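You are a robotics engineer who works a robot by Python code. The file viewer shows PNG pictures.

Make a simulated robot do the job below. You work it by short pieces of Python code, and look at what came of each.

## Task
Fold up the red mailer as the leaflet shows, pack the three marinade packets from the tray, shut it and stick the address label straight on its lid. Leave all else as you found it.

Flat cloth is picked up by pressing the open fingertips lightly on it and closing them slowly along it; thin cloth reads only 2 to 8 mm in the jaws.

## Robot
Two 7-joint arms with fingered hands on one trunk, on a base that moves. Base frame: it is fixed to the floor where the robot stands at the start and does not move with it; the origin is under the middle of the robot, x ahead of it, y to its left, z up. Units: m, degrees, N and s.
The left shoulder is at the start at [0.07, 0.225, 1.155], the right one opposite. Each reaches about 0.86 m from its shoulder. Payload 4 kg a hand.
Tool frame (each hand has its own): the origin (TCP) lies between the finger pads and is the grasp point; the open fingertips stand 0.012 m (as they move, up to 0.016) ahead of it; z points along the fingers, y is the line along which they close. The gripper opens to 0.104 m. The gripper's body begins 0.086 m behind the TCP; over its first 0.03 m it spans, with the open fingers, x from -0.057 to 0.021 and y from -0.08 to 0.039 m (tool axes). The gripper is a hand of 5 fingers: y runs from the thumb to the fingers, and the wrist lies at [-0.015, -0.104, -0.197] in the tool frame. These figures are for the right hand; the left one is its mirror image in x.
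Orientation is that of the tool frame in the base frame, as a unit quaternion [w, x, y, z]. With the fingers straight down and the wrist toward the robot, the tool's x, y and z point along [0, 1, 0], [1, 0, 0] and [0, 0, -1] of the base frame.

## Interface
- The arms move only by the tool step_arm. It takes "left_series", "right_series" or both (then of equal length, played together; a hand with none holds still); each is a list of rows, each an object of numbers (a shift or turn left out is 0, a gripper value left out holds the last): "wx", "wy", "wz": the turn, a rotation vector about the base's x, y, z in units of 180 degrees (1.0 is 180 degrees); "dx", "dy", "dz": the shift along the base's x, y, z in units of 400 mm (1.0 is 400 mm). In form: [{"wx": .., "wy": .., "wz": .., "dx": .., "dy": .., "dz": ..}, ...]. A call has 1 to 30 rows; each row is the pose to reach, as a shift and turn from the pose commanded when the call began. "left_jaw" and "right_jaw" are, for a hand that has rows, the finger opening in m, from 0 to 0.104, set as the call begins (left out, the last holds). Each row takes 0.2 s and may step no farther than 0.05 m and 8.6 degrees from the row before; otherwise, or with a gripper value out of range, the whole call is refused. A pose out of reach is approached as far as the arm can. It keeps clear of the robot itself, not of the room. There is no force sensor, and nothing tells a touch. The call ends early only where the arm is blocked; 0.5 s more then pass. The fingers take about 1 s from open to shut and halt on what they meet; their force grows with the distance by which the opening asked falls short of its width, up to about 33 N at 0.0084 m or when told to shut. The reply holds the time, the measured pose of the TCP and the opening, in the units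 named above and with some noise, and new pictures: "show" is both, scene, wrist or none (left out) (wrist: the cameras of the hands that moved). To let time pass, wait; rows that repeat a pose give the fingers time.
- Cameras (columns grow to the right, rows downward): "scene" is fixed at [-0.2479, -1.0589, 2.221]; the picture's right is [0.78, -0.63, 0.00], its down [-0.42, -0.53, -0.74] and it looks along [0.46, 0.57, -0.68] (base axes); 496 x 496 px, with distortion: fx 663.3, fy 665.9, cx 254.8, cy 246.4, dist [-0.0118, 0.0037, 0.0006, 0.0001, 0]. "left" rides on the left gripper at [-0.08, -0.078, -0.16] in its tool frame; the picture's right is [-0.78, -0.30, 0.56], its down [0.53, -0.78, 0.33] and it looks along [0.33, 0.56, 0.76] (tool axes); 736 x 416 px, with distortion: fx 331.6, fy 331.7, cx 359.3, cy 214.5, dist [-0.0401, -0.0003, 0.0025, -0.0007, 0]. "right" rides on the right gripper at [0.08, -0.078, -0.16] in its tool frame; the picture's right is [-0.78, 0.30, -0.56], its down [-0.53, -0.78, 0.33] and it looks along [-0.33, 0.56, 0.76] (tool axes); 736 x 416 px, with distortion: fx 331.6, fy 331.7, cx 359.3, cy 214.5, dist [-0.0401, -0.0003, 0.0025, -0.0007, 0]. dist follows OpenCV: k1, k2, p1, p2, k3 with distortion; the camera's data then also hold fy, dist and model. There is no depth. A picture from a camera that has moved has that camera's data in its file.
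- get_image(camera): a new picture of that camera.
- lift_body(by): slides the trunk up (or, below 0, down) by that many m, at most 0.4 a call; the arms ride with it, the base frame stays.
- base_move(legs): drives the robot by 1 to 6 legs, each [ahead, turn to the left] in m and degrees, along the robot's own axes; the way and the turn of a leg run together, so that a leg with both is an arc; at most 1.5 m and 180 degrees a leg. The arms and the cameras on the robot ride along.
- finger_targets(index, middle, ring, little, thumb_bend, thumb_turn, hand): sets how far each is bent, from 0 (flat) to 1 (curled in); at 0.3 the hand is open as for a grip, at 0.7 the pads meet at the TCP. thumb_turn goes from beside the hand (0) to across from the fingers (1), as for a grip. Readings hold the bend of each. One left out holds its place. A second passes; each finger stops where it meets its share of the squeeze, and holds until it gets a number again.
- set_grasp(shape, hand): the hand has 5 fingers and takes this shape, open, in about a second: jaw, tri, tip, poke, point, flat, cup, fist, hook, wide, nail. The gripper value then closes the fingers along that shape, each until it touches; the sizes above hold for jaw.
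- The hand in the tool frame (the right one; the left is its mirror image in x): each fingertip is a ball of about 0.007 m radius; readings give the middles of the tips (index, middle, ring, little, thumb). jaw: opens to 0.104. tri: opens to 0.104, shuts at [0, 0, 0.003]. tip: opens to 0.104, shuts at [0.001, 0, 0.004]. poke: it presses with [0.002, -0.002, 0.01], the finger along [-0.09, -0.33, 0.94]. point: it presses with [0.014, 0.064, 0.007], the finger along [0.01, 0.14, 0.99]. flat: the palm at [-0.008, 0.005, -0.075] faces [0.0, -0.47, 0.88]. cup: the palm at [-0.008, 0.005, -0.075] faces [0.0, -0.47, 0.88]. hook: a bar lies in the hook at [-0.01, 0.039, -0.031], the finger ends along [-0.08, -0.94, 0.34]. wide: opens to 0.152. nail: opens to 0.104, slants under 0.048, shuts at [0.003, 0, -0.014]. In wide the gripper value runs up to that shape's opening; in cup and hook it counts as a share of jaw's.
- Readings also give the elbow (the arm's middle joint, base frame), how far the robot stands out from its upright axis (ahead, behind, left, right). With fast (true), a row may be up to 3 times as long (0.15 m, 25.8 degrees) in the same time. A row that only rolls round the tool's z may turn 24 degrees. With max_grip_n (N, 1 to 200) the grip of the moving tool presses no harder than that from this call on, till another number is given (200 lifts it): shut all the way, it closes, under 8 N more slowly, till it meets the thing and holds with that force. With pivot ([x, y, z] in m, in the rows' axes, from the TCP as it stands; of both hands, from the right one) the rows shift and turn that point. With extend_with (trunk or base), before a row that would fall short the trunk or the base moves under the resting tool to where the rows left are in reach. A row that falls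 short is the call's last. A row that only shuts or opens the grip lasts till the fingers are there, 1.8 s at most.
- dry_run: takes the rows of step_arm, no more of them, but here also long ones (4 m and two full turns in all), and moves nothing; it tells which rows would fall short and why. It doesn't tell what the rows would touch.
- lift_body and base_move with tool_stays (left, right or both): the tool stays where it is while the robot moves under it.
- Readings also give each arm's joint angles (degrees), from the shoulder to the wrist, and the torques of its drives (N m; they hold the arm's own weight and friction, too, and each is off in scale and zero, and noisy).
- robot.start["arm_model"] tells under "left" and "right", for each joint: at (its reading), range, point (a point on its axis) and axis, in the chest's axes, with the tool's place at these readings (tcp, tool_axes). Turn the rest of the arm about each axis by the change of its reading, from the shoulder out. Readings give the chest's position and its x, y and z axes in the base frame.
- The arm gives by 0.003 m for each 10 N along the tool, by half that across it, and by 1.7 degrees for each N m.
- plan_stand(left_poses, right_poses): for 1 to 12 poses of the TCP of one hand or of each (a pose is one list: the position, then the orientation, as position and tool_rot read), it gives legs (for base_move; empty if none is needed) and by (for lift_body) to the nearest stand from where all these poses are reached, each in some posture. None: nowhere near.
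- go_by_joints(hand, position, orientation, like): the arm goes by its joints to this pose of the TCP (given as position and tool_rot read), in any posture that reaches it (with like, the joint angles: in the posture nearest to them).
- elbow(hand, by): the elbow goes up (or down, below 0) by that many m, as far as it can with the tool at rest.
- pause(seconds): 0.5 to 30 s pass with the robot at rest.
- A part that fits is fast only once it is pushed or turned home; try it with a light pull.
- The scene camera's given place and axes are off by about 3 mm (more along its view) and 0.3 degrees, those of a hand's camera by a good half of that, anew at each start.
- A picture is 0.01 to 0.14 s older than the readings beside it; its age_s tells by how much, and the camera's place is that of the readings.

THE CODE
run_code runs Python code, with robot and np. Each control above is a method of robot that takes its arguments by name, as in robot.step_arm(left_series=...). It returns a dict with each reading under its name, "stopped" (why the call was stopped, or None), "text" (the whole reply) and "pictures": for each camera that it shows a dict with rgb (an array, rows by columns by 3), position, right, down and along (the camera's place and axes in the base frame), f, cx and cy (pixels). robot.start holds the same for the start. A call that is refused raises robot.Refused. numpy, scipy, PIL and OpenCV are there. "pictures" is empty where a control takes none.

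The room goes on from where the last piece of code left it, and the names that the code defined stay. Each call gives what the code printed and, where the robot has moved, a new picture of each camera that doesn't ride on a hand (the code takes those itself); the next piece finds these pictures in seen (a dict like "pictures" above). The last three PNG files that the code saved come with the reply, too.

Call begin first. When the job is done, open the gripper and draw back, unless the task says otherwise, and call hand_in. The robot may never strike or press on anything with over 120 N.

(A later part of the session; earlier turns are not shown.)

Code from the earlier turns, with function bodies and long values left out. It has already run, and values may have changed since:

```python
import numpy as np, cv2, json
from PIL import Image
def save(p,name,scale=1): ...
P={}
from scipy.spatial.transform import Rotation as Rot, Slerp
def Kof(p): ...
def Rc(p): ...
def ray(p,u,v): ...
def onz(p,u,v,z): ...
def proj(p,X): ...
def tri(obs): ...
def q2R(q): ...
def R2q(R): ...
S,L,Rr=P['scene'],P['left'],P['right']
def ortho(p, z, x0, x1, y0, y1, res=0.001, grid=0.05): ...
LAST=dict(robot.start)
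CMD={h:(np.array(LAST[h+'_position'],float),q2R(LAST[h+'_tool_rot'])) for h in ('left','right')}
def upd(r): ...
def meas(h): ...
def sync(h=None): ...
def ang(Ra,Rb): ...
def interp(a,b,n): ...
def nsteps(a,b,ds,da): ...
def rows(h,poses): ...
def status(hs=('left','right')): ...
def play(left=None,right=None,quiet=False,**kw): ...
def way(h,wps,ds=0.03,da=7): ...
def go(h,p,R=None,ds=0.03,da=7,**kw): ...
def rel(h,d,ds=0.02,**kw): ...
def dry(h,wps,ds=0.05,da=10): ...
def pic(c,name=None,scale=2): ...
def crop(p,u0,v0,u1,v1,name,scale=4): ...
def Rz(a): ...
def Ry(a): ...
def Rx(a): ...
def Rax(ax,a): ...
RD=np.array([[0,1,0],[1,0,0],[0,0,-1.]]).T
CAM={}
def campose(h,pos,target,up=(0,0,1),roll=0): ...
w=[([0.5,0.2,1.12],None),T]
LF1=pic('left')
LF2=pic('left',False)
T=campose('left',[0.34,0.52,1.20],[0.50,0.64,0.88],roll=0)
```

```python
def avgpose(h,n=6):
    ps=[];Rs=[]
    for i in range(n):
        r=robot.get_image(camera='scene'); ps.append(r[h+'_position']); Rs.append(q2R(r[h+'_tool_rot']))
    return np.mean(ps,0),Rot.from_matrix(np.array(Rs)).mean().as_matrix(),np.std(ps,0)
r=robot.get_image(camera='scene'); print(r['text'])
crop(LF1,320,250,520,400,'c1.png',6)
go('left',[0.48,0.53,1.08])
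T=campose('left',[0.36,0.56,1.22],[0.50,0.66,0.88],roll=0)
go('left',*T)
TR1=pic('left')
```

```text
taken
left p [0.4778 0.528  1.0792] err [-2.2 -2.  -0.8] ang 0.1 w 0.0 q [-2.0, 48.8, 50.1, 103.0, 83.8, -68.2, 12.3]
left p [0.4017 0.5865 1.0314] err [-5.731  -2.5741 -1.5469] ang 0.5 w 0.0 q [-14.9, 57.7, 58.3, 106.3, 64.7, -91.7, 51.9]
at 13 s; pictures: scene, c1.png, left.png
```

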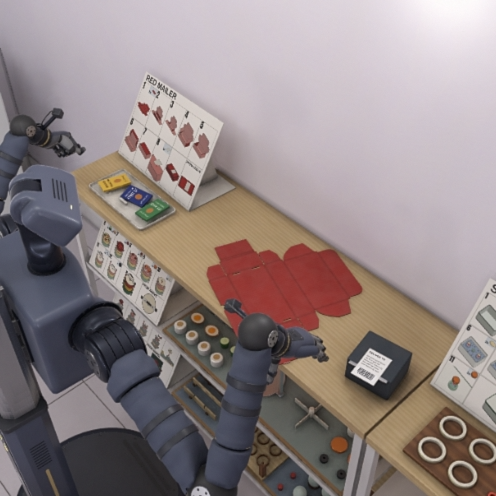

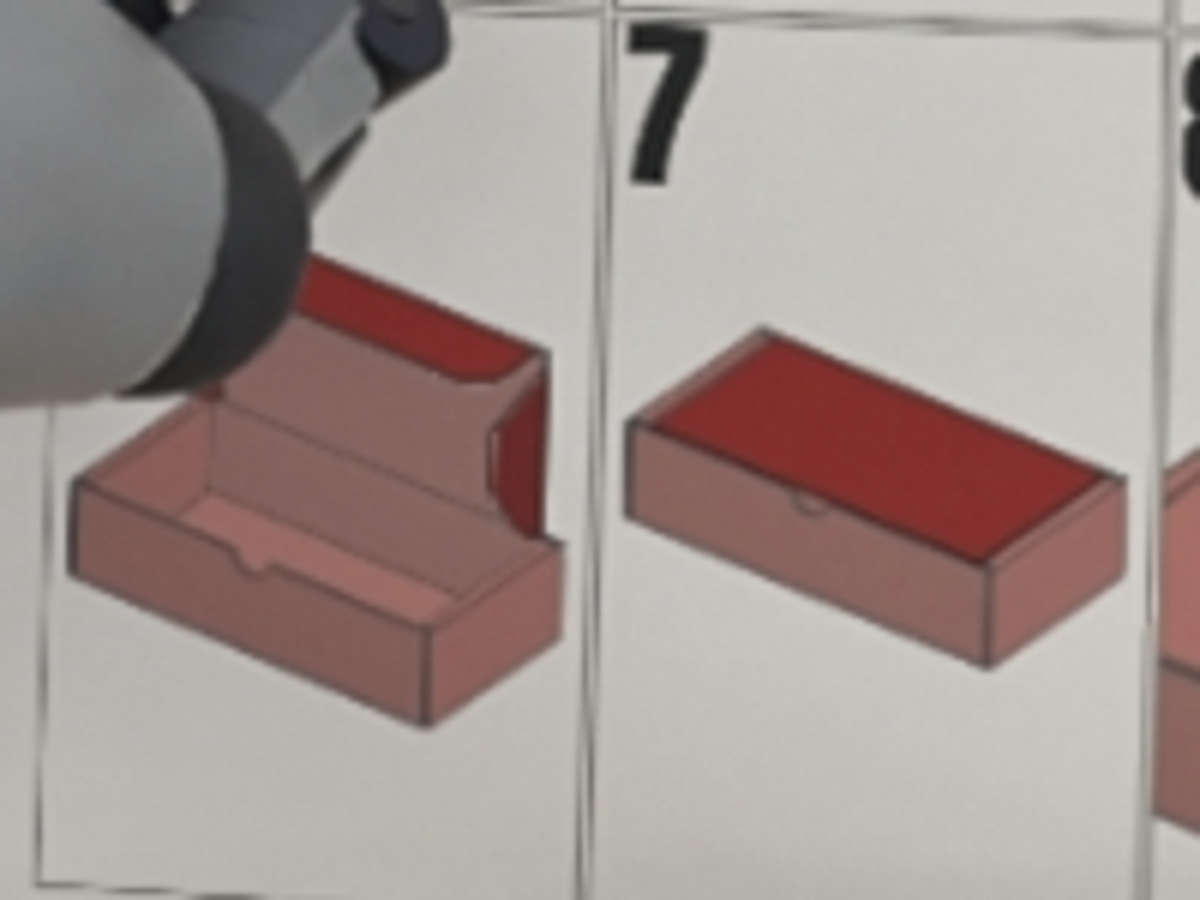

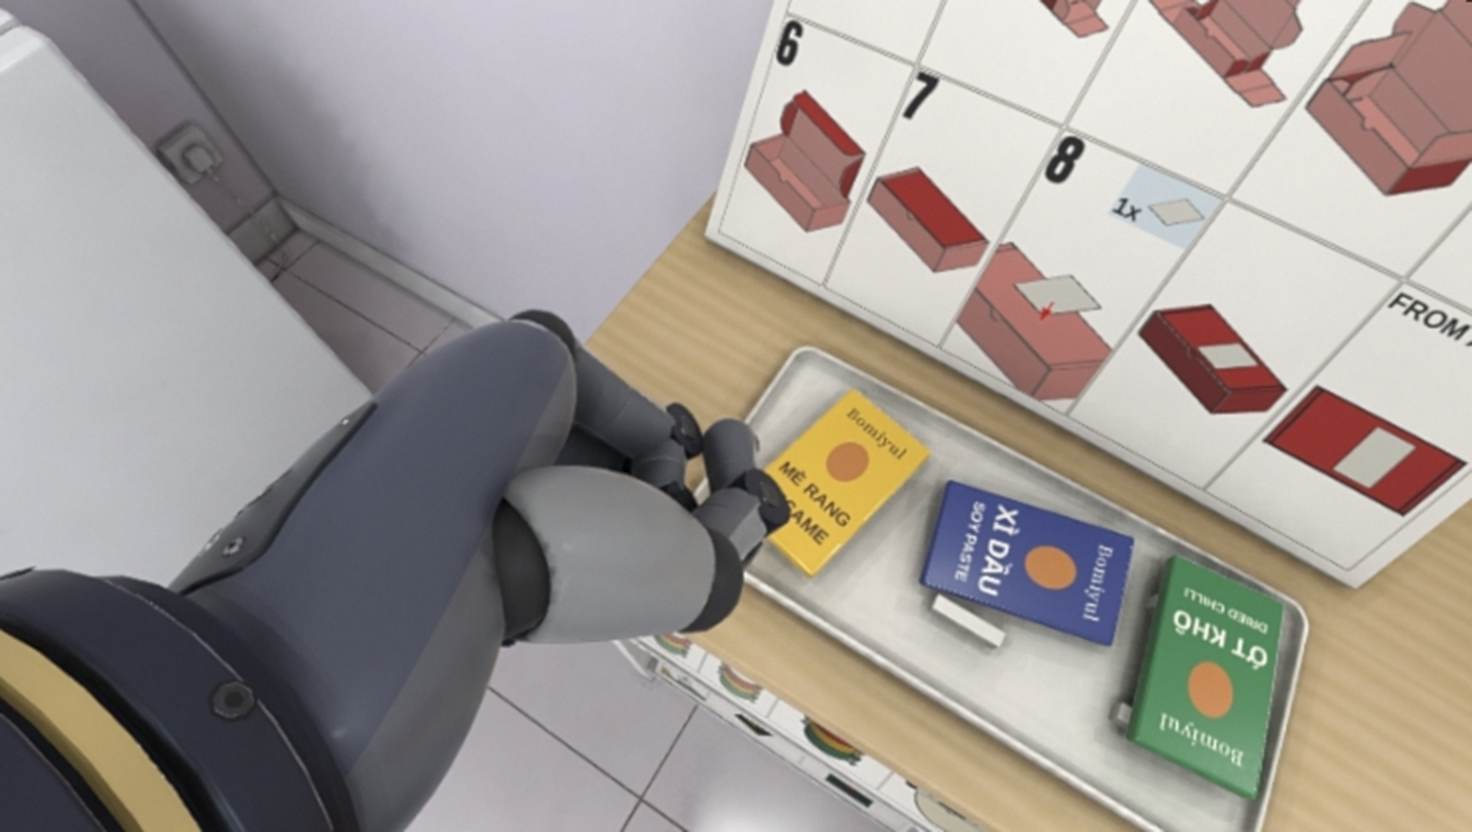

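```python
r=robot.get_image(camera='scene'); print(r.keys())
def resync(hs=('left','right'),n=5):
    rs=[upd(robot.pause(seconds=0.5)) for i in range(n)]
    for h in hs:
        ps=np.array([r[h+'_position'] for r in rs]); Rm=Rot.from_matrix(np.array([q2R(r[h+'_tool_rot']) for r in rs])).mean().as_matrix()
        print(h,'offset',(ps.mean(0)-CMD[h][0])*1000,'sd',ps.std(0)*1000,'ang',ang(Rm,CMD[h][1]))
        CMD[h]=(ps.mean(0),Rm)
resync()
print(LAST['robot x, y, heading'],LAST['chest position'])
T=campose('left',[0.50,0.36,1.04],[0.62,0.05,0.88],roll=0)
print(T[0],T[1].T); w=[([0.42,0.3,1.1],RD),T]; print(dry('left',w))
```

```text
dict_keys(['stopped', 'text', 'taken', 'pictures'])
left offset [-5.631  -2.6541 -1.4869] sd [0.    0.04  0.049] ang 0.33361134911828455
right offset [ 0.1   0.22 -1.6 ] sd [0.   0.04 0.  ] ang 1.9083328088781104e-14
[-0.0013, -0.0026, -0.2] [-0.0001, -0.0001, 1.1561]
[0.5533 0.2114 0.9253] [[ 0.7487  0.2146 -0.6271]
 [ 0.5787 -0.6729  0.4607]
 [-0.3232 -0.7079 -0.6281]]
every row is in reach
left fingertips at the last pose, as now bent (base frame): [[0.566, 0.254, 0.963], [0.576, 0.258, 0.953], [0.588, 0.268, 0.945], [0.599, 0.273, 0.94], [0.557, 0.208, 0.959]]
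at 15 s; pictures: scene
```

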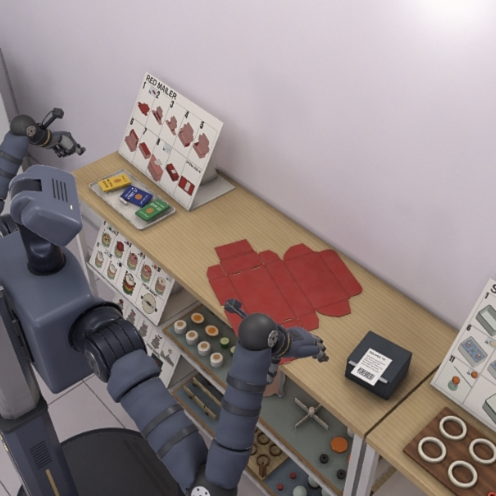

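```python
T=campose('left',[0.50,0.05,1.27],[0.60,0.05,0.88],up=(1,0,0),roll=0)
print(T[0],T[1].T); w=[([0.42,0.3,1.1],RD),T]; print(dry('left',w))
play(left=way('left',w,0.04,7))
B1=pic('left')
Image.fromarray(ortho(B1,0.882,0.38,0.88,-0.38,0.22,0.0005)).save('o2.png')
```

```text
[0.5138 0.0461 1.0754] [[-0.4347  0.7757 -0.4575]
 [ 0.8911  0.2968 -0.3434]
 [-0.1306 -0.557  -0.8203]]
every row is in reach
left fingertips at the last pose, as now bent (base frame): [[0.52, 0.071, 1.128], [0.513, 0.083, 1.121], [0.504, 0.098, 1.12], [0.499, 0.109, 1.117], [0.543, 0.046, 1.095]]
left p [0.5145 0.045  1.0757] err [ 0.6663 -1.0899  0.3206] ang 0.3 w 0.0 q [-46.3, 146.6, 56.6, 110.4, 102.5, -48.7, 104.1]
at 19 s; pictures: scene, left.png, o2.png
```

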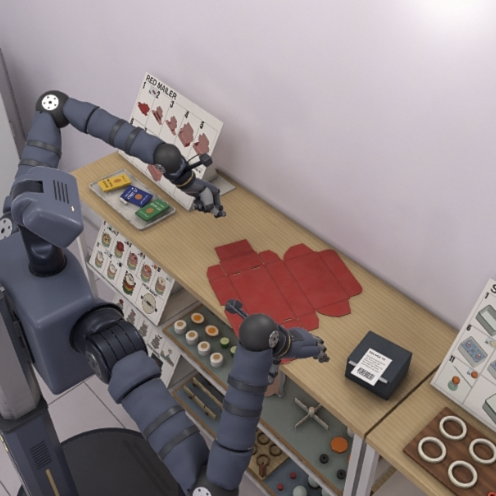

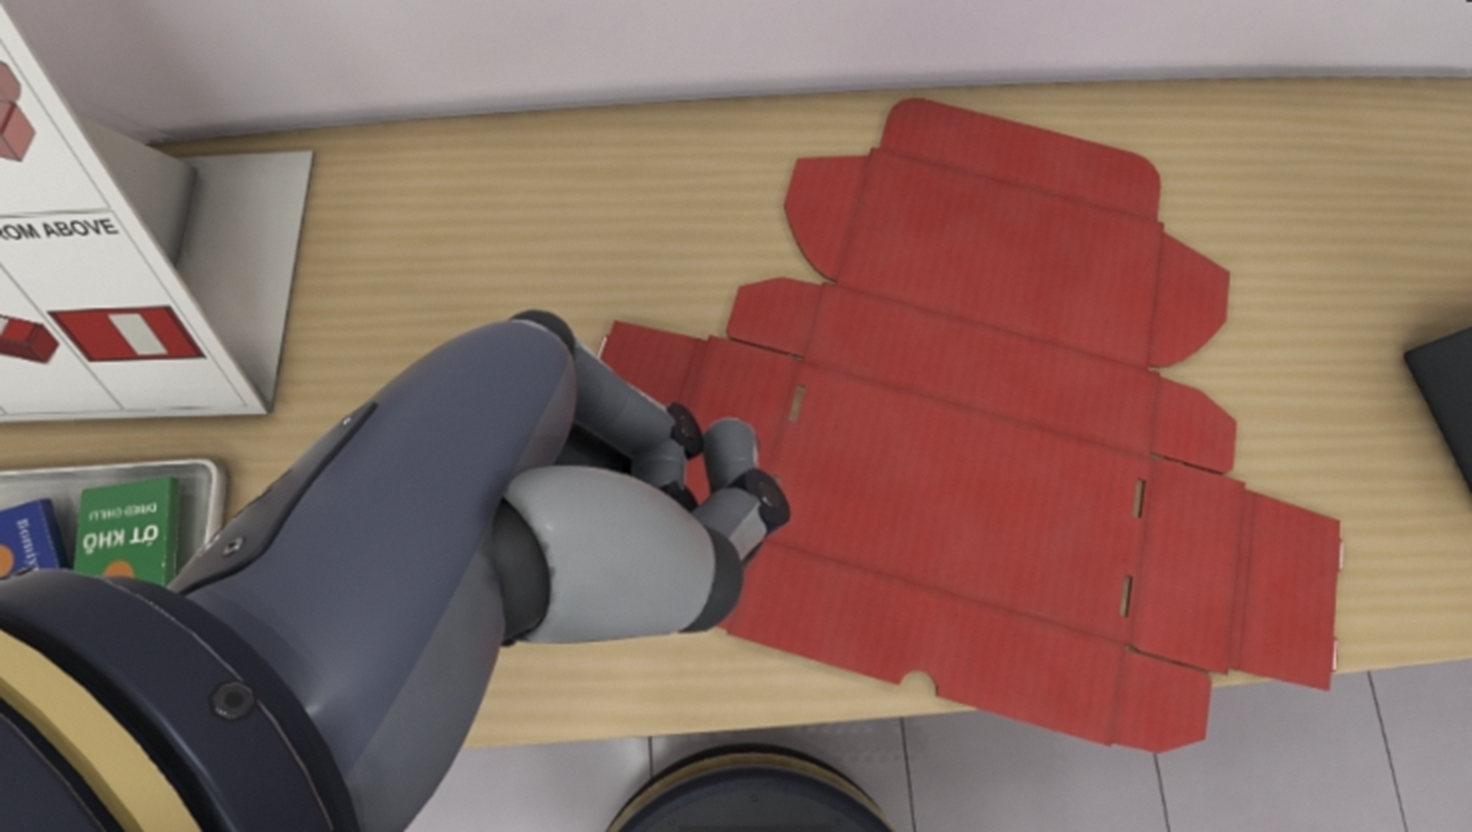

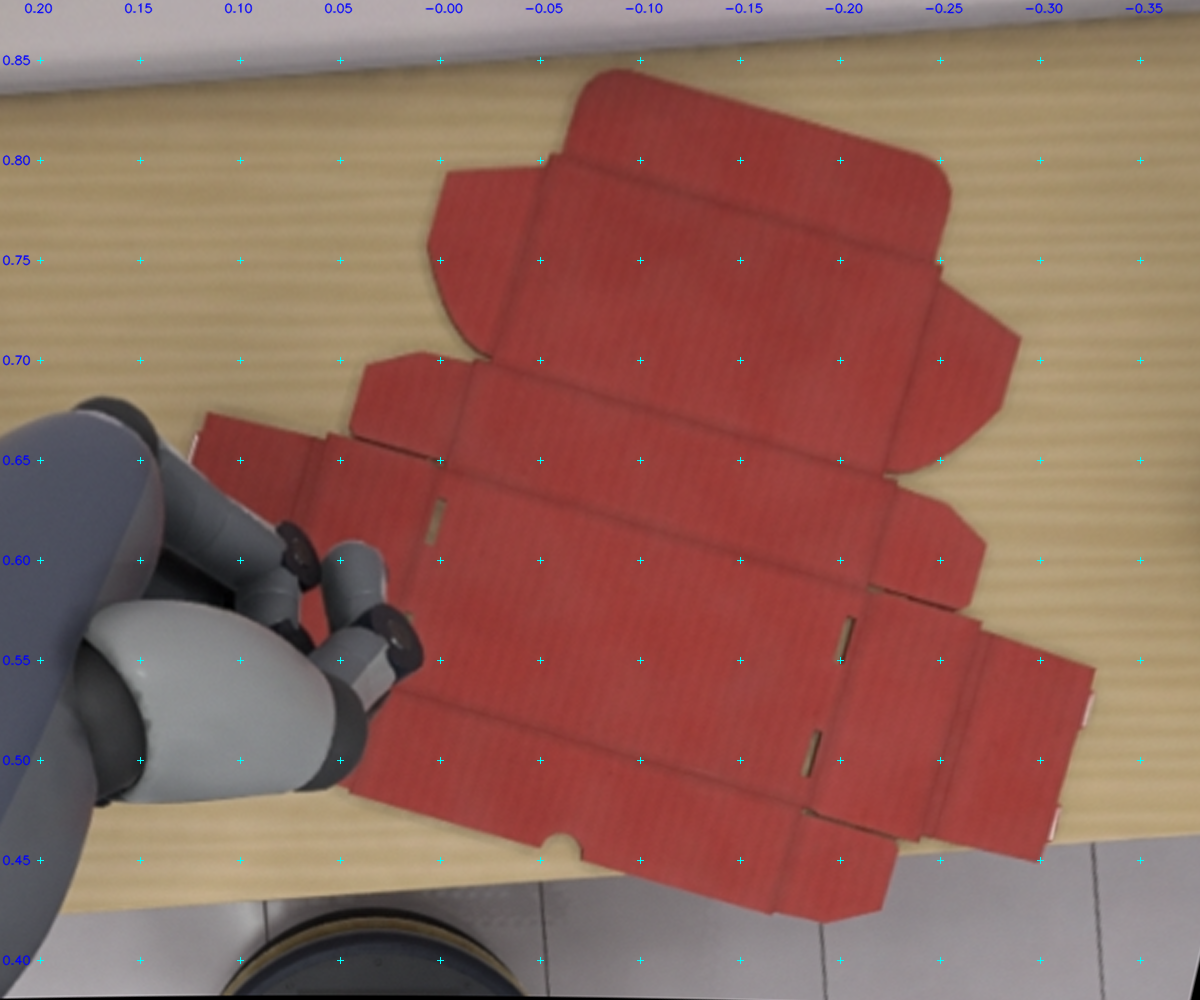

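```python
def t2(name,*obs):
    X,e=tri([(p,u/2,v/2) for p,u,v in obs]); print(name,X,np.round(np.array(e)*1000,1))
t2('lid wing R corner',(B1,1229,271),(L,1337,176),(Rr,554,107))
t2('lid wing R corner2',(B1,1226,321),(L,1374,234),(Rr,523,122))
t2('slot R back',(B1,1140,498),(L,1407,528),(Rr,317,134))
t2('slot R front',(B1,1126,596),(Rr,221,171))
t2('inner R back corner',(B1,1339,521),(Rr,488,277))
t2('inner R front corner',(B1,1329,689),(Rr,356,361))
t2('ear RB',(B1,1236,423),(Rr,463,168))
t2('ear RF',(B1,1205,740),(Rr,176,305))
t2('lid wing L',(B1,798,158),(L,800,376))
t2('slot L back',(B1,797,403),(L,908,619))
t2('inner L back',(B1,614,321),(L,715,618))
t2('outer L back',(B1,709,336),(L,797,590))
t2('ear LB',(B1,739,287),(L,803,526))
t2('lid L corner',(B1,872,148),(L,859,320))
t2('lid R corner',(B1,1164,224),(L,1213,184))
```

```text
lid wing R corner [ 0.7141 -0.2947  0.8795] [1.7 0.6 1.8]
lid wing R corner2 [ 0.6786 -0.285   0.8793] [2.3 0.8 3. ]
slot R back [ 0.5616 -0.2054  0.8807] [2.  0.1 2.1]
slot R front [ 0.5043 -0.1883  0.88  ] [1.9 1.9]
inner R back corner [ 0.5467 -0.3313  0.8795] [1.6 1.6]
inner R front corner [ 0.4502 -0.303   0.8797] [1.6 1.6]
ear RB [ 0.609  -0.2771  0.8793] [2. 2.]
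ear RF [ 0.4256 -0.2226  0.8807] [1.9 1.9]
lid wing L [ 0.7966 -0.0049  0.8799] [0.8 0.8]
slot L back [0.6209 0.0015 0.8782] [1.1 1.1]
inner L back [0.6761 0.1172 0.8781] [1.1 1.1]
outer L back [0.6656 0.0562 0.8785] [1.2 1.2]
ear LB [0.7003 0.0367 0.8776] [1.3 1.3]
lid L corner [ 0.8094 -0.0579  0.8757] [1.6 1.6]
lid R corner [ 0.7519 -0.2589  0.8729] [0.3 0.3]
at 19 s; pictures: none, as the robot has not moved
```

```python
AM=robot.start['arm_model']
def fk(h,q,chest=None,allpts=False):
    m=AM[h]; R=np.eye(3); t=np.zeros(3); pts=[];axs=[]
    for i in range(7):
        a=np.array(m['axis'][i]); a=a/np.linalg.norm(a); p=np.array(m['point'][i])
        pts.append(R@p+t); axs.append(R@a)
        Ri=Rot.from_rotvec(a*np.radians(q[i]-m['at'][i])).as_matrix()
        t=R@(p-Ri@p)+t; R=R@Ri
    if chest is None: chest=(np.array(LAST['chest position']),np.array(LAST['chest axes']).T)
    c,C=chest
    tp=C@(R@np.array(m['tcp'])+t)+c; TR=C@R@np.array(m['tool_axes']).T
    if allpts: return tp,TR,[C@p+c for p in pts],[C@a for a in axs]
    return tp,TR
for h in ('left','right'):
    tp,TR=fk(h,LAST[h+'_joint angles']); print(h,tp,meas(h)[0],ang(TR,meas(h)[1]))
def tips(h,world=False):
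    t=np.array(LAST[h+'_fingertips'])
    if world:
        p,R=meas(h); return t@R.T+p
    return t
for s in ['jaw','tri','tip','poke','point','flat','cup','fist','hook','wide','nail']:
    upd(robot.set_grasp(shape=s,hand='right')); print(s,LAST['right_grip_width'],LAST['right_bend'],tips('right').tolist())
for w in (0.07,0.05,0.048,0.04,0.03,0.02,0.01,0.0):
    play(right=[CMD['right']]*3,right_jaw=w,quiet=True); print('nail',w,LAST['right_grip_width'],LAST['right_bend'],tips('right').tolist())
```

```text
left [0.5154 0.0451 1.0761] [0.5145 0.045  1.0757] 0.20881476407052957
right [ 0.3575 -0.4378  1.088 ] [ 0.3574 -0.4387  1.0881] 0.06897674169957602
jaw 0.1038 [0.3, 0.3, 0.3, 0.3, 0.3, 0.97] [[0.006, 0.0588, 0.0027], [-0.0107, 0.0589, 0.0035], [-0.0283, 0.0586, -0.0001], [-0.0428, 0.0573, -0.0188], [0.0004, -0.0597, 0.0019]]
tri 0.1022 [0.31, 0.3, 0.93, 0.92, 0.3, 0.97] [[0.0078, 0.0577, 0.0028], [-0.0097, 0.0593, 0.0045], [-0.0246, -0.0072, -0.052], [-0.0364, -0.0091, -0.0548], [0.0004, -0.0597, 0.0019]]
tip 0.1038 [0.31, 0.9, 0.95, 0.96, 0.3, 0.97] [[0.0007, 0.0582, 0.0028], [-0.0102, -0.0027, -0.043], [-0.0244, -0.0069, -0.0545], [-0.0355, -0.0087, -0.0616], [0.0004, -0.0597, 0.0019]]
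poke 0.0 [0.66, 0.92, 0.92, 0.92, 1.0, 0.95] [[0.0008, 0.0064, 0.0053], [-0.0096, -0.0043, -0.0458], [-0.0255, -0.0068, -0.0496], [-0.0385, -0.0088, -0.0559], [0.0094, -0.0005, -0.0392]]
point 0.0 [0.26, 0.96, 0.97, 0.97, 1.0, 0.59] [[0.0141, 0.066, -0.0015], [-0.0102, -0.0082, -0.0523], [-0.0254, -0.0114, -0.0587], [-0.0377, -0.01, -0.0619], [0.0179, 0.0331, -0.0276]]
flat 0.0961 [0.01, 0.03, 0.03, 0.17, 0.32, 0.07] [[0.0117, 0.0951, -0.0228], [-0.0106, 0.1034, -0.016], [-0.0318, 0.0943, -0.0198], [-0.0532, 0.0655, -0.0269], [0.0419, 0.0561, -0.0479]]
cup 0.0602 [0.0, 0.0, 0.0, 0.0, 0.33, 0.13] [[0.0189, 0.099, -0.028], [-0.0096, 0.1108, -0.0242], [-0.0386, 0.0983, -0.0241], [-0.0638, 0.077, -0.04], [0.0511, 0.0437, -0.0377]]
fist 0.0 [0.97, 0.97, 0.98, 0.95, 0.88, 0.63] [[0.0046, -0.006, -0.0537], [-0.0092, -0.0085, -0.0522], [-0.0249, -0.0104, -0.0599], [-0.0374, -0.0113, -0.0601], [0.0223, 0.0218, -0.0201]]
hook 0.0398 [0.55, 0.52, 0.55, 0.62, 0.75, 0.18] [[0.0077, 0.0358, -0.0137], [-0.0095, 0.0368, -0.0102], [-0.0282, 0.0327, -0.0138], [-0.0468, 0.025, -0.0263], [0.0488, 0.0489, -0.0422]]
wide 0.1281 [0.15, 0.17, 0.15, 0.03, 0.0, 0.8] [[0.0064, 0.0811, -0.0135], [-0.0112, 0.0821, -0.0128], [-0.0269, 0.0805, -0.0148], [-0.0463, 0.0755, -0.0339], [0.0044, -0.0805, -0.0095]]
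nail 0.0971 [0.31, 0.9, 0.92, 0.92, 0.27, 0.99] [[0.0009, 0.0596, 0.0021], [-0.0096, -0.003, -0.0421], [-0.0253, -0.0076, -0.0499], [-0.0363, -0.0083, -0.0548], [0.0006, -0.061, 0.001]]
nail 0.07 0.0703 [0.44, 0.93, 0.95, 0.96, 0.44, 1.0] [[0.0002, 0.0416, 0.0016], [-0.0092, -0.0035, -0.047], [-0.0248, -0.0063, -0.0544], [-0.037, -0.008, -0.0621], [-0.0012, -0.0434, 0.0019]]
nail 0.05 0.0504 [0.58, 0.93, 0.95, 0.96, 0.38, 1.0] [[0.0015, 0.0322, -0.0123], [-0.0088, -0.0036, -0.0471], [-0.0258, -0.0074, -0.0564], [-0.0356, -0.008, -0.0626], [0.0002, -0.032, -0.0139]]
nail 0.048 0.0489 [0.6, 0.93, 0.95, 0.96, 0.38, 1.0] [[0.0015, 0.0323, -0.0144], [-0.0088, -0.0036, -0.0471], [-0.0249, -0.0069, -0.0555], [-0.0371, -0.008, -0.061], [-0.0007, -0.032, -0.0134]]
nail 0.04 0.0406 [0.64, 0.93, 0.95, 0.96, 0.43, 1.0] [[0.0018, 0.0265, -0.0137], [-0.0088, -0.0036, -0.0471], [-0.0249, -0.0069, -0.0555], [-0.0375, -0.0086, -0.0612], [0.0007, -0.0276, -0.0153]]
nail 0.03 0.0306 [0.7, 0.93, 0.95, 0.96, 0.5, 1.0] [[0.002, 0.0226, -0.0144], [-0.0088, -0.0036, -0.0471], [-0.0249, -0.0069, -0.0555], [-0.0375, -0.0086, -0.0612], [0.0021, -0.0226, -0.0155]]
nail 0.02 0.0202 [0.72, 0.93, 0.95, 0.96, 0.5, 1.0] [[0.0028, 0.0177, -0.0144], [-0.0088, -0.0036, -0.0471], [-0.0249, -0.0069, -0.0555], [-0.036, -0.008, -0.0617], [0.0018, -0.018, -0.0151]]
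nail 0.01 0.0099 [0.74, 0.93, 0.95, 0.96, 0.5, 1.0] [[0.0035, 0.0121, -0.0141], [-0.0088, -0.0036, -0.0471], [-0.0249, -0.0069, -0.0555], [-0.0368, -0.0074, -0.0625], [0.0026, -0.0135, -0.0151]]
nail 0.0 0.0001 [0.77, 0.96, 0.98, 0.99, 0.52, 1.0] [[0.0044, 0.0031, -0.0137], [-0.0079, -0.004, -0.0516], [-0.0251, -0.0085, -0.0607], [-0.0362, -0.0076, -0.0656], [0.0015, -0.0066, -0.0142]]
at 42 s; pictures: scene
```

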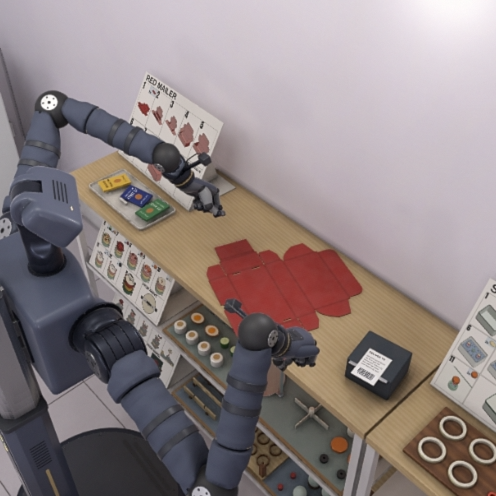

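```python
play(right=way('right',[([0.42,-0.26,1.12],RD)],0.04),right_jaw=0.045)
T=campose('left',[0.46,0.02,1.16],[0.56,-0.26,1.12],roll=0)
print(T[0],T[1].T); print(dry('left',[T]))
T2=campose('left',[0.40,0.02,1.15],[0.49,-0.26,1.13],roll=0)
print(T2[0],T2[1].T); print(dry('left',[T2]))
```

```text
right p [ 0.4223 -0.2596  1.1228] err [2.3 0.4 2.8] ang 0.1 w 0.0451 q [-14.1, 116.0, 41.5, 131.2, 94.3, -70.2, 59.5]
[ 0.5187 -0.1561  1.0998] [[ 0.8183  0.0152 -0.5746]
 [ 0.499  -0.5148  0.6971]
 [-0.2853 -0.8572 -0.4289]]
left hand would fall short: row 7, 8, 9, 10 (row 7: joint 1, 2, 7 at its end (1 is at the shoulder); short by 0.016 m and 8.0 degrees; another posture of the arm reaches the last pose; with extend_with the robot looks for a place from which the rows are in reach)
left fingertips at the last pose, as now bent (base frame): [[0.529, -0.104, 1.124], [0.541, -0.104, 1.115], [0.554, -0.097, 1.106], [0.565, -0.093, 1.101], [0.518, -0.15, 1.133]]
[ 0.4542 -0.1613  1.1021] [[ 0.8297 -0.0465 -0.5562]
 [ 0.4678 -0.4856  0.7385]
 [-0.3044 -0.873  -0.3812]]
left hand would fall short: row 7, 8, 9, 10 (row 7: joint 1, 2, 7 at its end (1 is at the shoulder); short by 0.016 m and 8.0 degrees; another posture of the arm reaches the last pose; with extend_with the robot looks for a place from which the rows are in reach)
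left fingertips at the last pose, as now bent (base frame): [[0.465, -0.109, 1.123], [0.477, -0.109, 1.114], [0.491, -0.103, 1.105], [0.502, -0.1, 1.1], [0.453, -0.153, 1.134]]
at 44 s; pictures: scene
```

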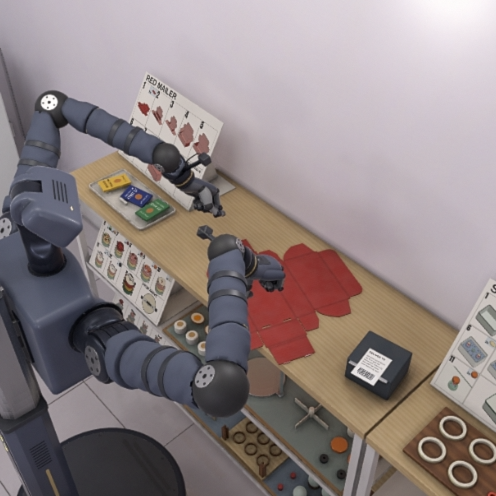

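```python
def fkfast(h,q,chest):
    m=AM[h]; R=np.eye(3); t=np.zeros(3); pts=np.zeros((7,3));axs=np.zeros((7,3))
    A=_AX[h];Pp=_PT[h]
    for i in range(7):
        a=A[i];p=Pp[i]; pts[i]=R@p+t; axs[i]=R@a
        th=np.radians(q[i]-m['at'][i]); K=_KK[h][i]; Ri=np.eye(3)+np.sin(th)*K+(1-np.cos(th))*(K@K)
        t=R@(p-Ri@p)+t; R=R@Ri
    c,C=chest
    return C@(R@_TCP[h]+t)+c, C@R@_TA[h], pts@C.T+c, axs@C.T
_AX={h:np.array(AM[h]['axis'])/np.linalg.norm(AM[h]['axis'],axis=1)[:,None] for h in AM}
_PT={h:np.array(AM[h]['point']) for h in AM}; _TCP={h:np.array(AM[h]['tcp']) for h in AM}; _TA={h:np.array(AM[h]['tool_axes']).T for h in AM}
_KK={h:[np.array([[0,-a[2],a[1]],[a[2],0,-a[0]],[-a[1],a[0],0]]) for a in _AX[h]] for h in AM}
RNG=np.array(AM['left']['range'])
def chest(dz=0,dx=0,dy=0): return (np.array(LAST['chest position'])+[dx,dy,dz],np.array(LAST['chest axes']).T)
def ik(h,p,R,q0,ch=None,it=60,center=0.05):
    ch=ch or chest(); q=np.array(q0,float); mid=RNG.mean(1); half=(RNG[:,1]-RNG[:,0])/2
    for k in range(it):
        tp,TR,pts,axs=fkfast(h,q,ch)
        e=np.r_[np.array(p)-tp,0.3*Rot.from_matrix(R@TR.T).as_rotvec()]
        J=np.vstack([np.cross(axs,tp-pts).T,0.3*axs.T])
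        Ji=J.T@np.linalg.inv(J@J.T+1e-4*np.eye(6))
        g=-((q-mid)/half)**5*(center if k<it-8 else 0)*4
        dq=np.degrees(Ji@e+(np.eye(7)-Ji@J)@g); dq*=min(1,15/max(1e-9,np.abs(dq).max()))
        q=np.clip(q+dq,RNG[:,0]+1,RNG[:,1]-1)
    tp,TR,pts,axs=fkfast(h,q,ch)
    return q,np.linalg.norm(np.array(p)-tp),ang(R,TR),pts[3],np.min(np.minimum(q-RNG[:,0],RNG[:,1]-q))
def iks(h,p,R,ch=None,n=8,show=True):
    rng=np.random.default_rng(0); out=[]
    seeds=[LAST[h+'_joint angles'],[30,30,0,80,40,-60,0],[30,60,30,80,80,-70,30]]+[RNG[:,0]+(RNG[:,1]-RNG[:,0])*(0.2+0.6*rng.random(7)) for i in range(n)]
    for s in seeds:
        r=ik(h,p,R,s,ch)
        if r[1]<0.002 and r[2]<1 and not any(np.abs(r[0]-o[0]).max()<15 for o in out): out.append(r)
    out.sort(key=lambda r:-r[4])
    if show:
        for r in out[:3]: print('   q',np.round(r[0]),'elbow',np.round(r[3],2),'margin %.0f'%r[4])
        if not out: print('   none')
    return out
import time
t0=time.time()
for dz in (0,0.15,0.28):
    print('dz',dz)
    for nm,p,R in [('RD near',[0.48,-0.05,0.89],RD),('RD far',[0.72,-0.1,0.89],RD),('side',[0.55,-0.25,0.89],Rz(75)@RD),('rev',[0.55,-0.1,0.89],Rz(165)@RD)]:
        print(' ',nm); iks('right',p,R,chest(dz),n=3)
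print(time.time()-t0)
```

```text
dz 0
  RD near
   q [ 71.  30. -84. 121.  37. -94.  86.] elbow [ 0.35 -0.37  1.06] margin 21
   q [  44.   20.  -54.  121.   18. -107.   60.] elbow [ 0.3  -0.32  0.94] margin 8
   q [  23.   -3.  -30.  121.  -11. -109.   25.] elbow [ 0.21 -0.2   0.86] margin 6
  RD far
   q [  86.   20.  -96.   65. -121.   58. -124.] elbow [ 0.39 -0.32  1.13] margin 43
   q [ 61.  11. -45.  65.  25. -76.  34.] elbow [ 0.36 -0.28  1.01] margin 34
   q [ 51.  -7. -10.  65.  -4. -81.  12.] elbow [ 0.34 -0.18  0.97] margin 16
  side
   q [ 85.  57. -95.  88. -62.  56. 124.] elbow [ 0.26 -0.49  1.14] margin 48
   q [ 52.  50. -45.  88.  94. -78. -50.] elbow [ 0.25 -0.47  1.03] margin 37
   q [108. -18. 130.  88.  94.  85.  39.] elbow [ 0.38 -0.14  1.24] margin 5
  rev
   q [  89.   12. -105.   49.  -52.  102.   51.] elbow [ 0.4  -0.27  1.15] margin 13
   q [  83.   13.  -90.   49.  115. -108. -125.] elbow [ 0.39 -0.28  1.12] margin 7
dz 0.15
  RD near
   q [ 14.  11. -41. 108.  -7. -84.  42.] elbow [ 0.16 -0.27  0.99] margin 31
  RD far
   q [  71.   13.  -96.   49. -131.   44. -123.] elbow [ 0.38 -0.28  1.2 ] margin 33
   q [ 50.   5. -42.  49.  15. -57.  32.] elbow [ 0.33 -0.24  1.11] margin 28
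  side
   q [ 69.  50. -96.  75. -59.  45. 109.] elbow [ 0.28 -0.47  1.22] margin 51
   q [ 35.  39. -36.  75.  82. -72. -64.] elbow [ 0.24 -0.43  1.1 ] margin 43
   q [  28.   10.   10.   75.   42. -100.  -79.] elbow [ 0.24 -0.29  1.03] margin 15
  rev
   q [ 71.   1. -97.  24. -68.  99.  37.] elbow [ 0.38 -0.21  1.2 ] margin 16
   q [  67.    1.  -78.   24.   93. -103. -142.] elbow [ 0.38 -0.21  1.18] margin 12
   q [ 73. -21. 107.  24.  83. 102.  12.] elbow [ 0.37 -0.12  1.21] margin 2
dz 0.28
  RD near
   q [ 10.   9. -43.  87. -13. -62.  49.] elbow [ 0.14 -0.27  1.12] margin 32
   q [  0.  -5. -23.  87. -21. -56.  28.] elbow [ 0.09 -0.19  1.11] margin 18
  RD far
   none
  side
   q [ 55.  37. -93.  50. -49.  43.  88.] elbow [ 0.29 -0.41  1.27] margin 48
   q [ 32.  26. -30.  50.  76. -66. -85.] elbow [ 0.24 -0.36  1.19] margin 48
   q [  31.    4.   23.   50.   28.  -85. -100.] elbow [ 0.25 -0.25  1.16] margin 27
  rev
   none
5.775808095932007
at 44 s; pictures: none, as the robot has not moved
```

```python
r=upd(robot.lift_body(by=0.15)); print(r['stopped'],LAST['chest position']); sync()
def gbj(h,p,R,like=None):
    a=dict(hand=h,position=[float(x) for x in p],orientation=R2q(R))
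    if like is not None: a['like']=[float(x) for x in like]
    r=upd(robot.go_by_joints(**a)); CMD[h]=(np.array(p,float),R.copy())
    if r['stopped']: print('STOPPED',r['stopped']); status([h]); sync(h)
    else: status([h])
    return r
pR=np.array([0.48,-0.28,1.10]); s=iks('right',pR,RD,n=2)
T=campose('left',[0.46,0.02,1.14],[0.56,-0.28,1.10],roll=0); print(T[0]); s2=iks('left',*T,n=6)
```

```text
None [0.0005, 0.0, 1.303]
   q [ 46.  67. -41. 129.  53. -82.  51.] elbow [ 0.18 -0.52  1.22] margin 15
   q [-36. 122.  23. 129.  59. -45.  78.] elbow [ 0.19 -0.5   1.44] margin 15
   q [  55.   70.  -51.  129. -126.   79. -126.] elbow [ 0.18 -0.53  1.24] margin 15
[ 0.5151 -0.1577  1.0812]
   q [ 68.  18. -95.  73.  18.  36.  86.] elbow [0.37 0.31 1.18] margin 41
   q [ 54.  16. -71.  73. -21.  36. 111.] elbow [0.33 0.3  1.12] margin 39
   q [ 34.   0. -32.  73. 106. -56. -44.] elbow [0.27 0.22 1.04] margin 23
at 47 s; pictures: scene
```

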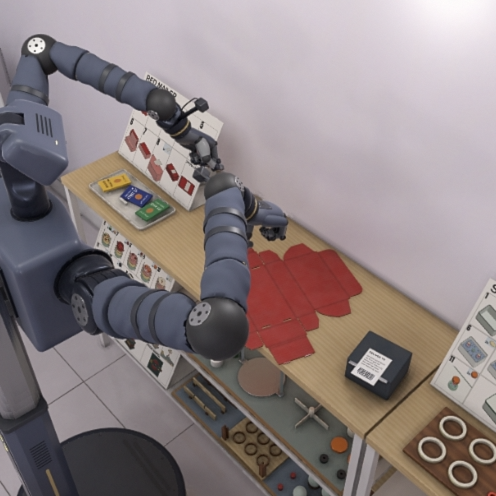

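```python
gbj('right',[0.52,-0.32,1.08],RD,[30,40,-30,115,35,-85,30])
gbj('left',[0.52,0.10,1.10],Rz(-40)@RD,[30,20,-30,100,50,-80,-20])
T=campose('left',[0.50,-0.02,1.12],[0.60,-0.32,1.08],roll=0); print(dry('left',[T]))
```

```text
right p [ 0.5209 -0.3205  1.0794] err [ 0.9 -0.5 -0.6] ang 0.3 w 0.0451 q [29.4, 54.3, -17.9, 118.0, 46.5, -86.9, 32.8]
left p [0.5202 0.0996 1.1   ] err [ 0.2 -0.4  0. ] ang 0.3 w 0.0 q [49.9, 33.0, -40.0, 113.9, 54.3, -87.9, 15.7]
every row is in reach
left fingertips at the last pose, as now bent (base frame): [[0.565, -0.146, 1.085], [0.576, -0.145, 1.075], [0.59, -0.139, 1.067], [0.601, -0.136, 1.061], [0.553, -0.191, 1.093]]
at 54 s; pictures: scene
```

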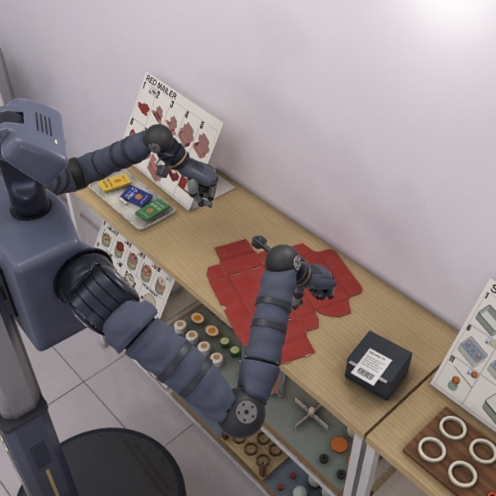

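```python
go('left',*T)
def sideview(p,h,y0=-0.14,y1=0.14,z0=-0.22,z1=0.04,res=0.0005,xt=0.0):
    pp,R=meas(h)
    ys=np.arange(y0,y1,res); zs=np.arange(z0,z1,res); ZZ,YY=np.meshgrid(zs,ys,indexing='ij')
    X=np.stack([np.full(ZZ.size,xt),YY.ravel(),ZZ.ravel()],1)@R.T+pp
    uv=proj(p,X).astype(np.float32)
    im=cv2.remap(np.ascontiguousarray(p['rgb']).astype(np.uint8),uv[:,0].reshape(ZZ.shape),uv[:,1].reshape(ZZ.shape),cv2.INTER_CUBIC)
    for z in np.arange(np.ceil(z0/0.02)*0.02,z1,0.02):
        for y in np.arange(np.ceil(y0/0.02)*0.02,y1,0.02):
            cv2.drawMarker(im,(int(round((y-y0)/res)),int(round((z-z0)/res))),(255,0,0) if abs(y)+abs(z)<1e-6 else (0,255,0),cv2.MARKER_CROSS,5,1)
    for t in tips(h): cv2.circle(im,(int((t[1]-y0)/res),int((t[2]-z0)/res)),int(0.007/res),(255,255,0),1)
    return im
ims=[]
p=pic('left'); ims.append(sideview(p,'right'))
for s in ['tip','point','poke','jaw','flat']:
    upd(robot.set_grasp(shape=s,hand='right')); p=pic('left',False); ims.append(sideview(p,'right'))
Image.fromarray(np.vstack([np.hstack(ims[:3]),np.hstack(ims[3:])])).save('c1.png')
```

```text
left p [ 0.5548 -0.1969  1.0631] err [-0.3266  0.8446  1.8516] ang 0.3 w 0.0 q [43.0, -6.6, -33.9, 51.0, 113.2, -57.1, -57.0]
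at 63 s; pictures: scene, left.png, c1.png
```

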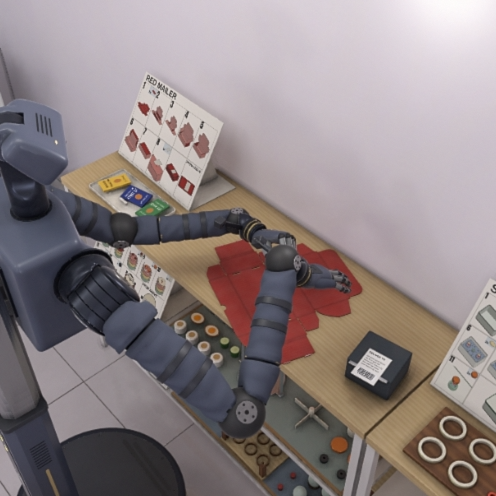

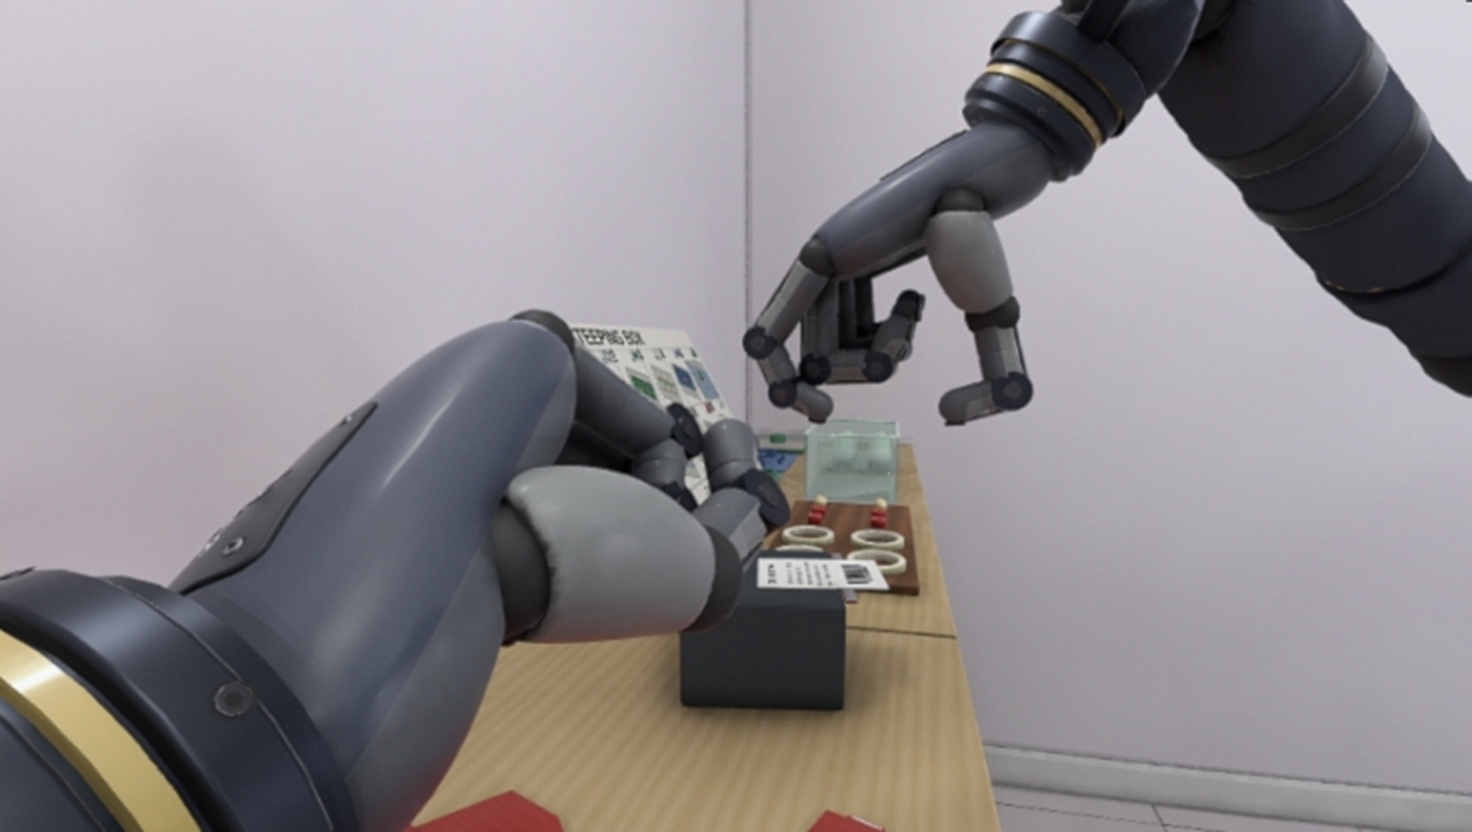

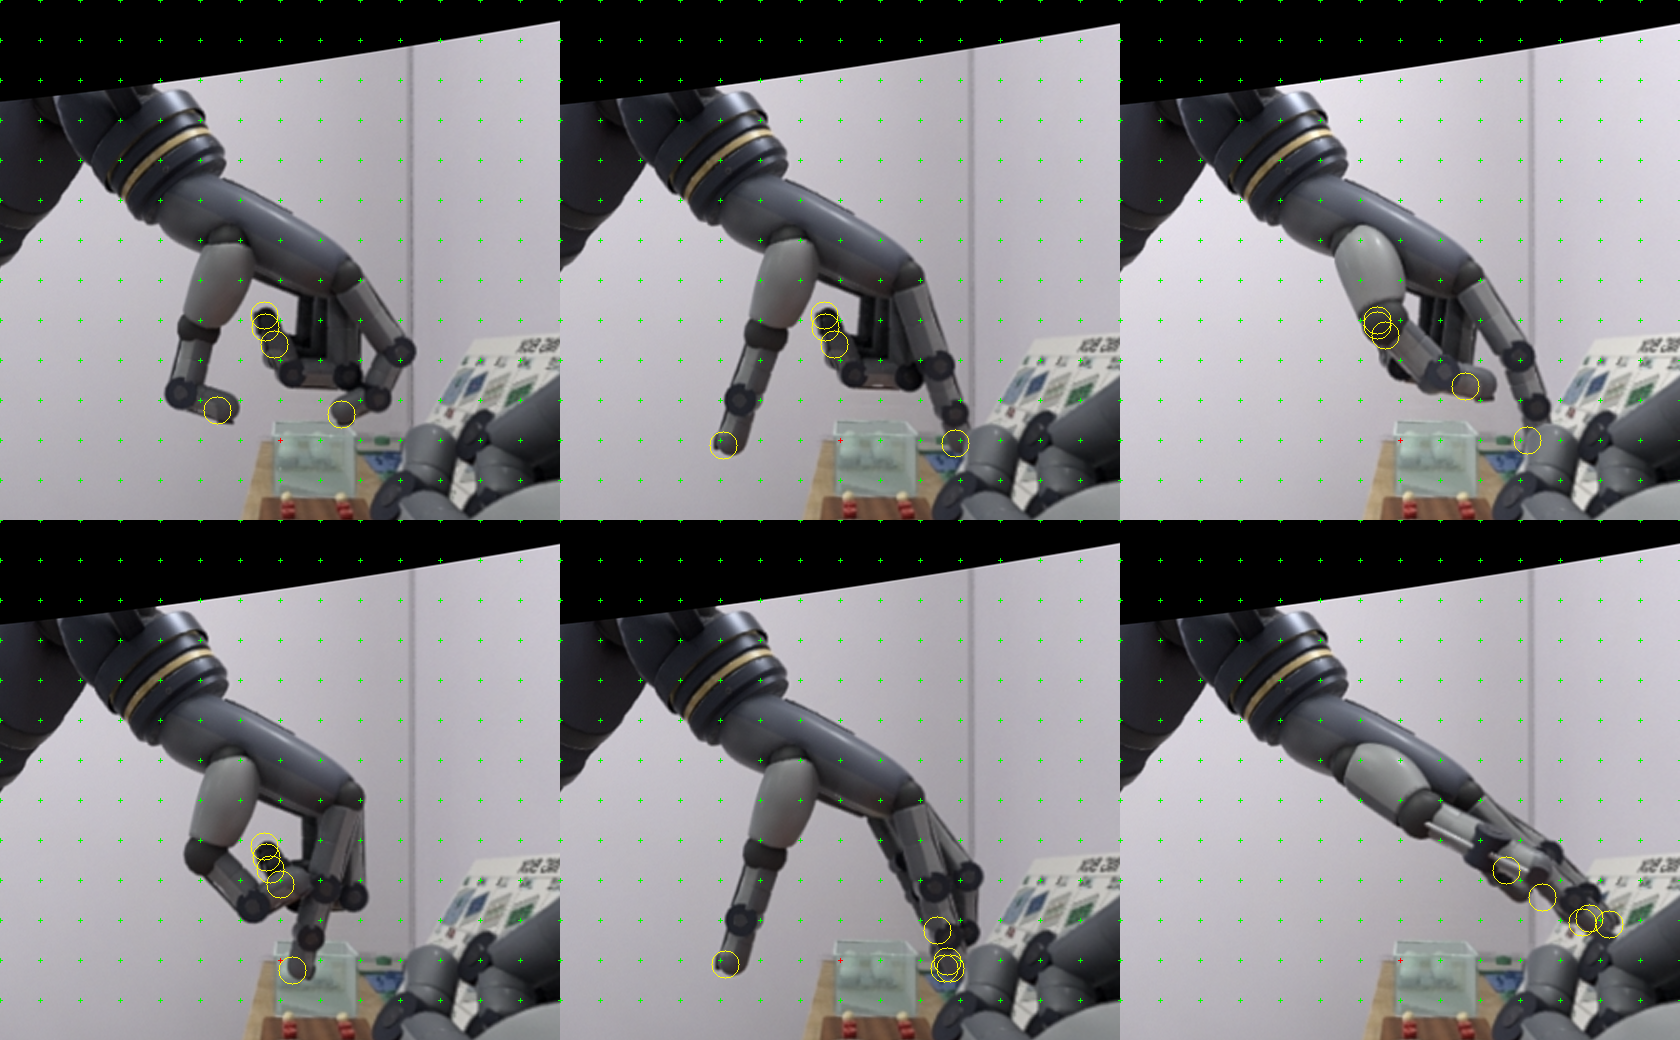

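```python
upd(robot.set_grasp(shape='nail',hand='right'))
play(right=[CMD['right']]*4,right_jaw=0.045,quiet=True)
go('right',[0.56,-0.28,1.06])
p=pic('left',False); 
Image.fromarray(sideview(p,'right',-0.07,0.08,-0.07,0.02,0.000125)).save('c1.png')
p=pic('right',False); crop(p,280,120,480,416,'c2.png',4)
print(tips('right'))
```

```text
right p [ 0.5613 -0.2807  1.0591] err [ 1.3 -0.7 -0.9] ang 0.3 w 0.0453 q [35.8, 44.4, -25.6, 110.6, 38.5, -87.4, 32.4]
[[ 0.0011  0.03   -0.0143]
 [-0.0085 -0.0042 -0.0469]
 [-0.025  -0.0069 -0.0544]
 [-0.0363 -0.0084 -0.0616]
 [ 0.0003 -0.03   -0.0149]]
at 67 s; pictures: scene, c1.png, c2.png
```

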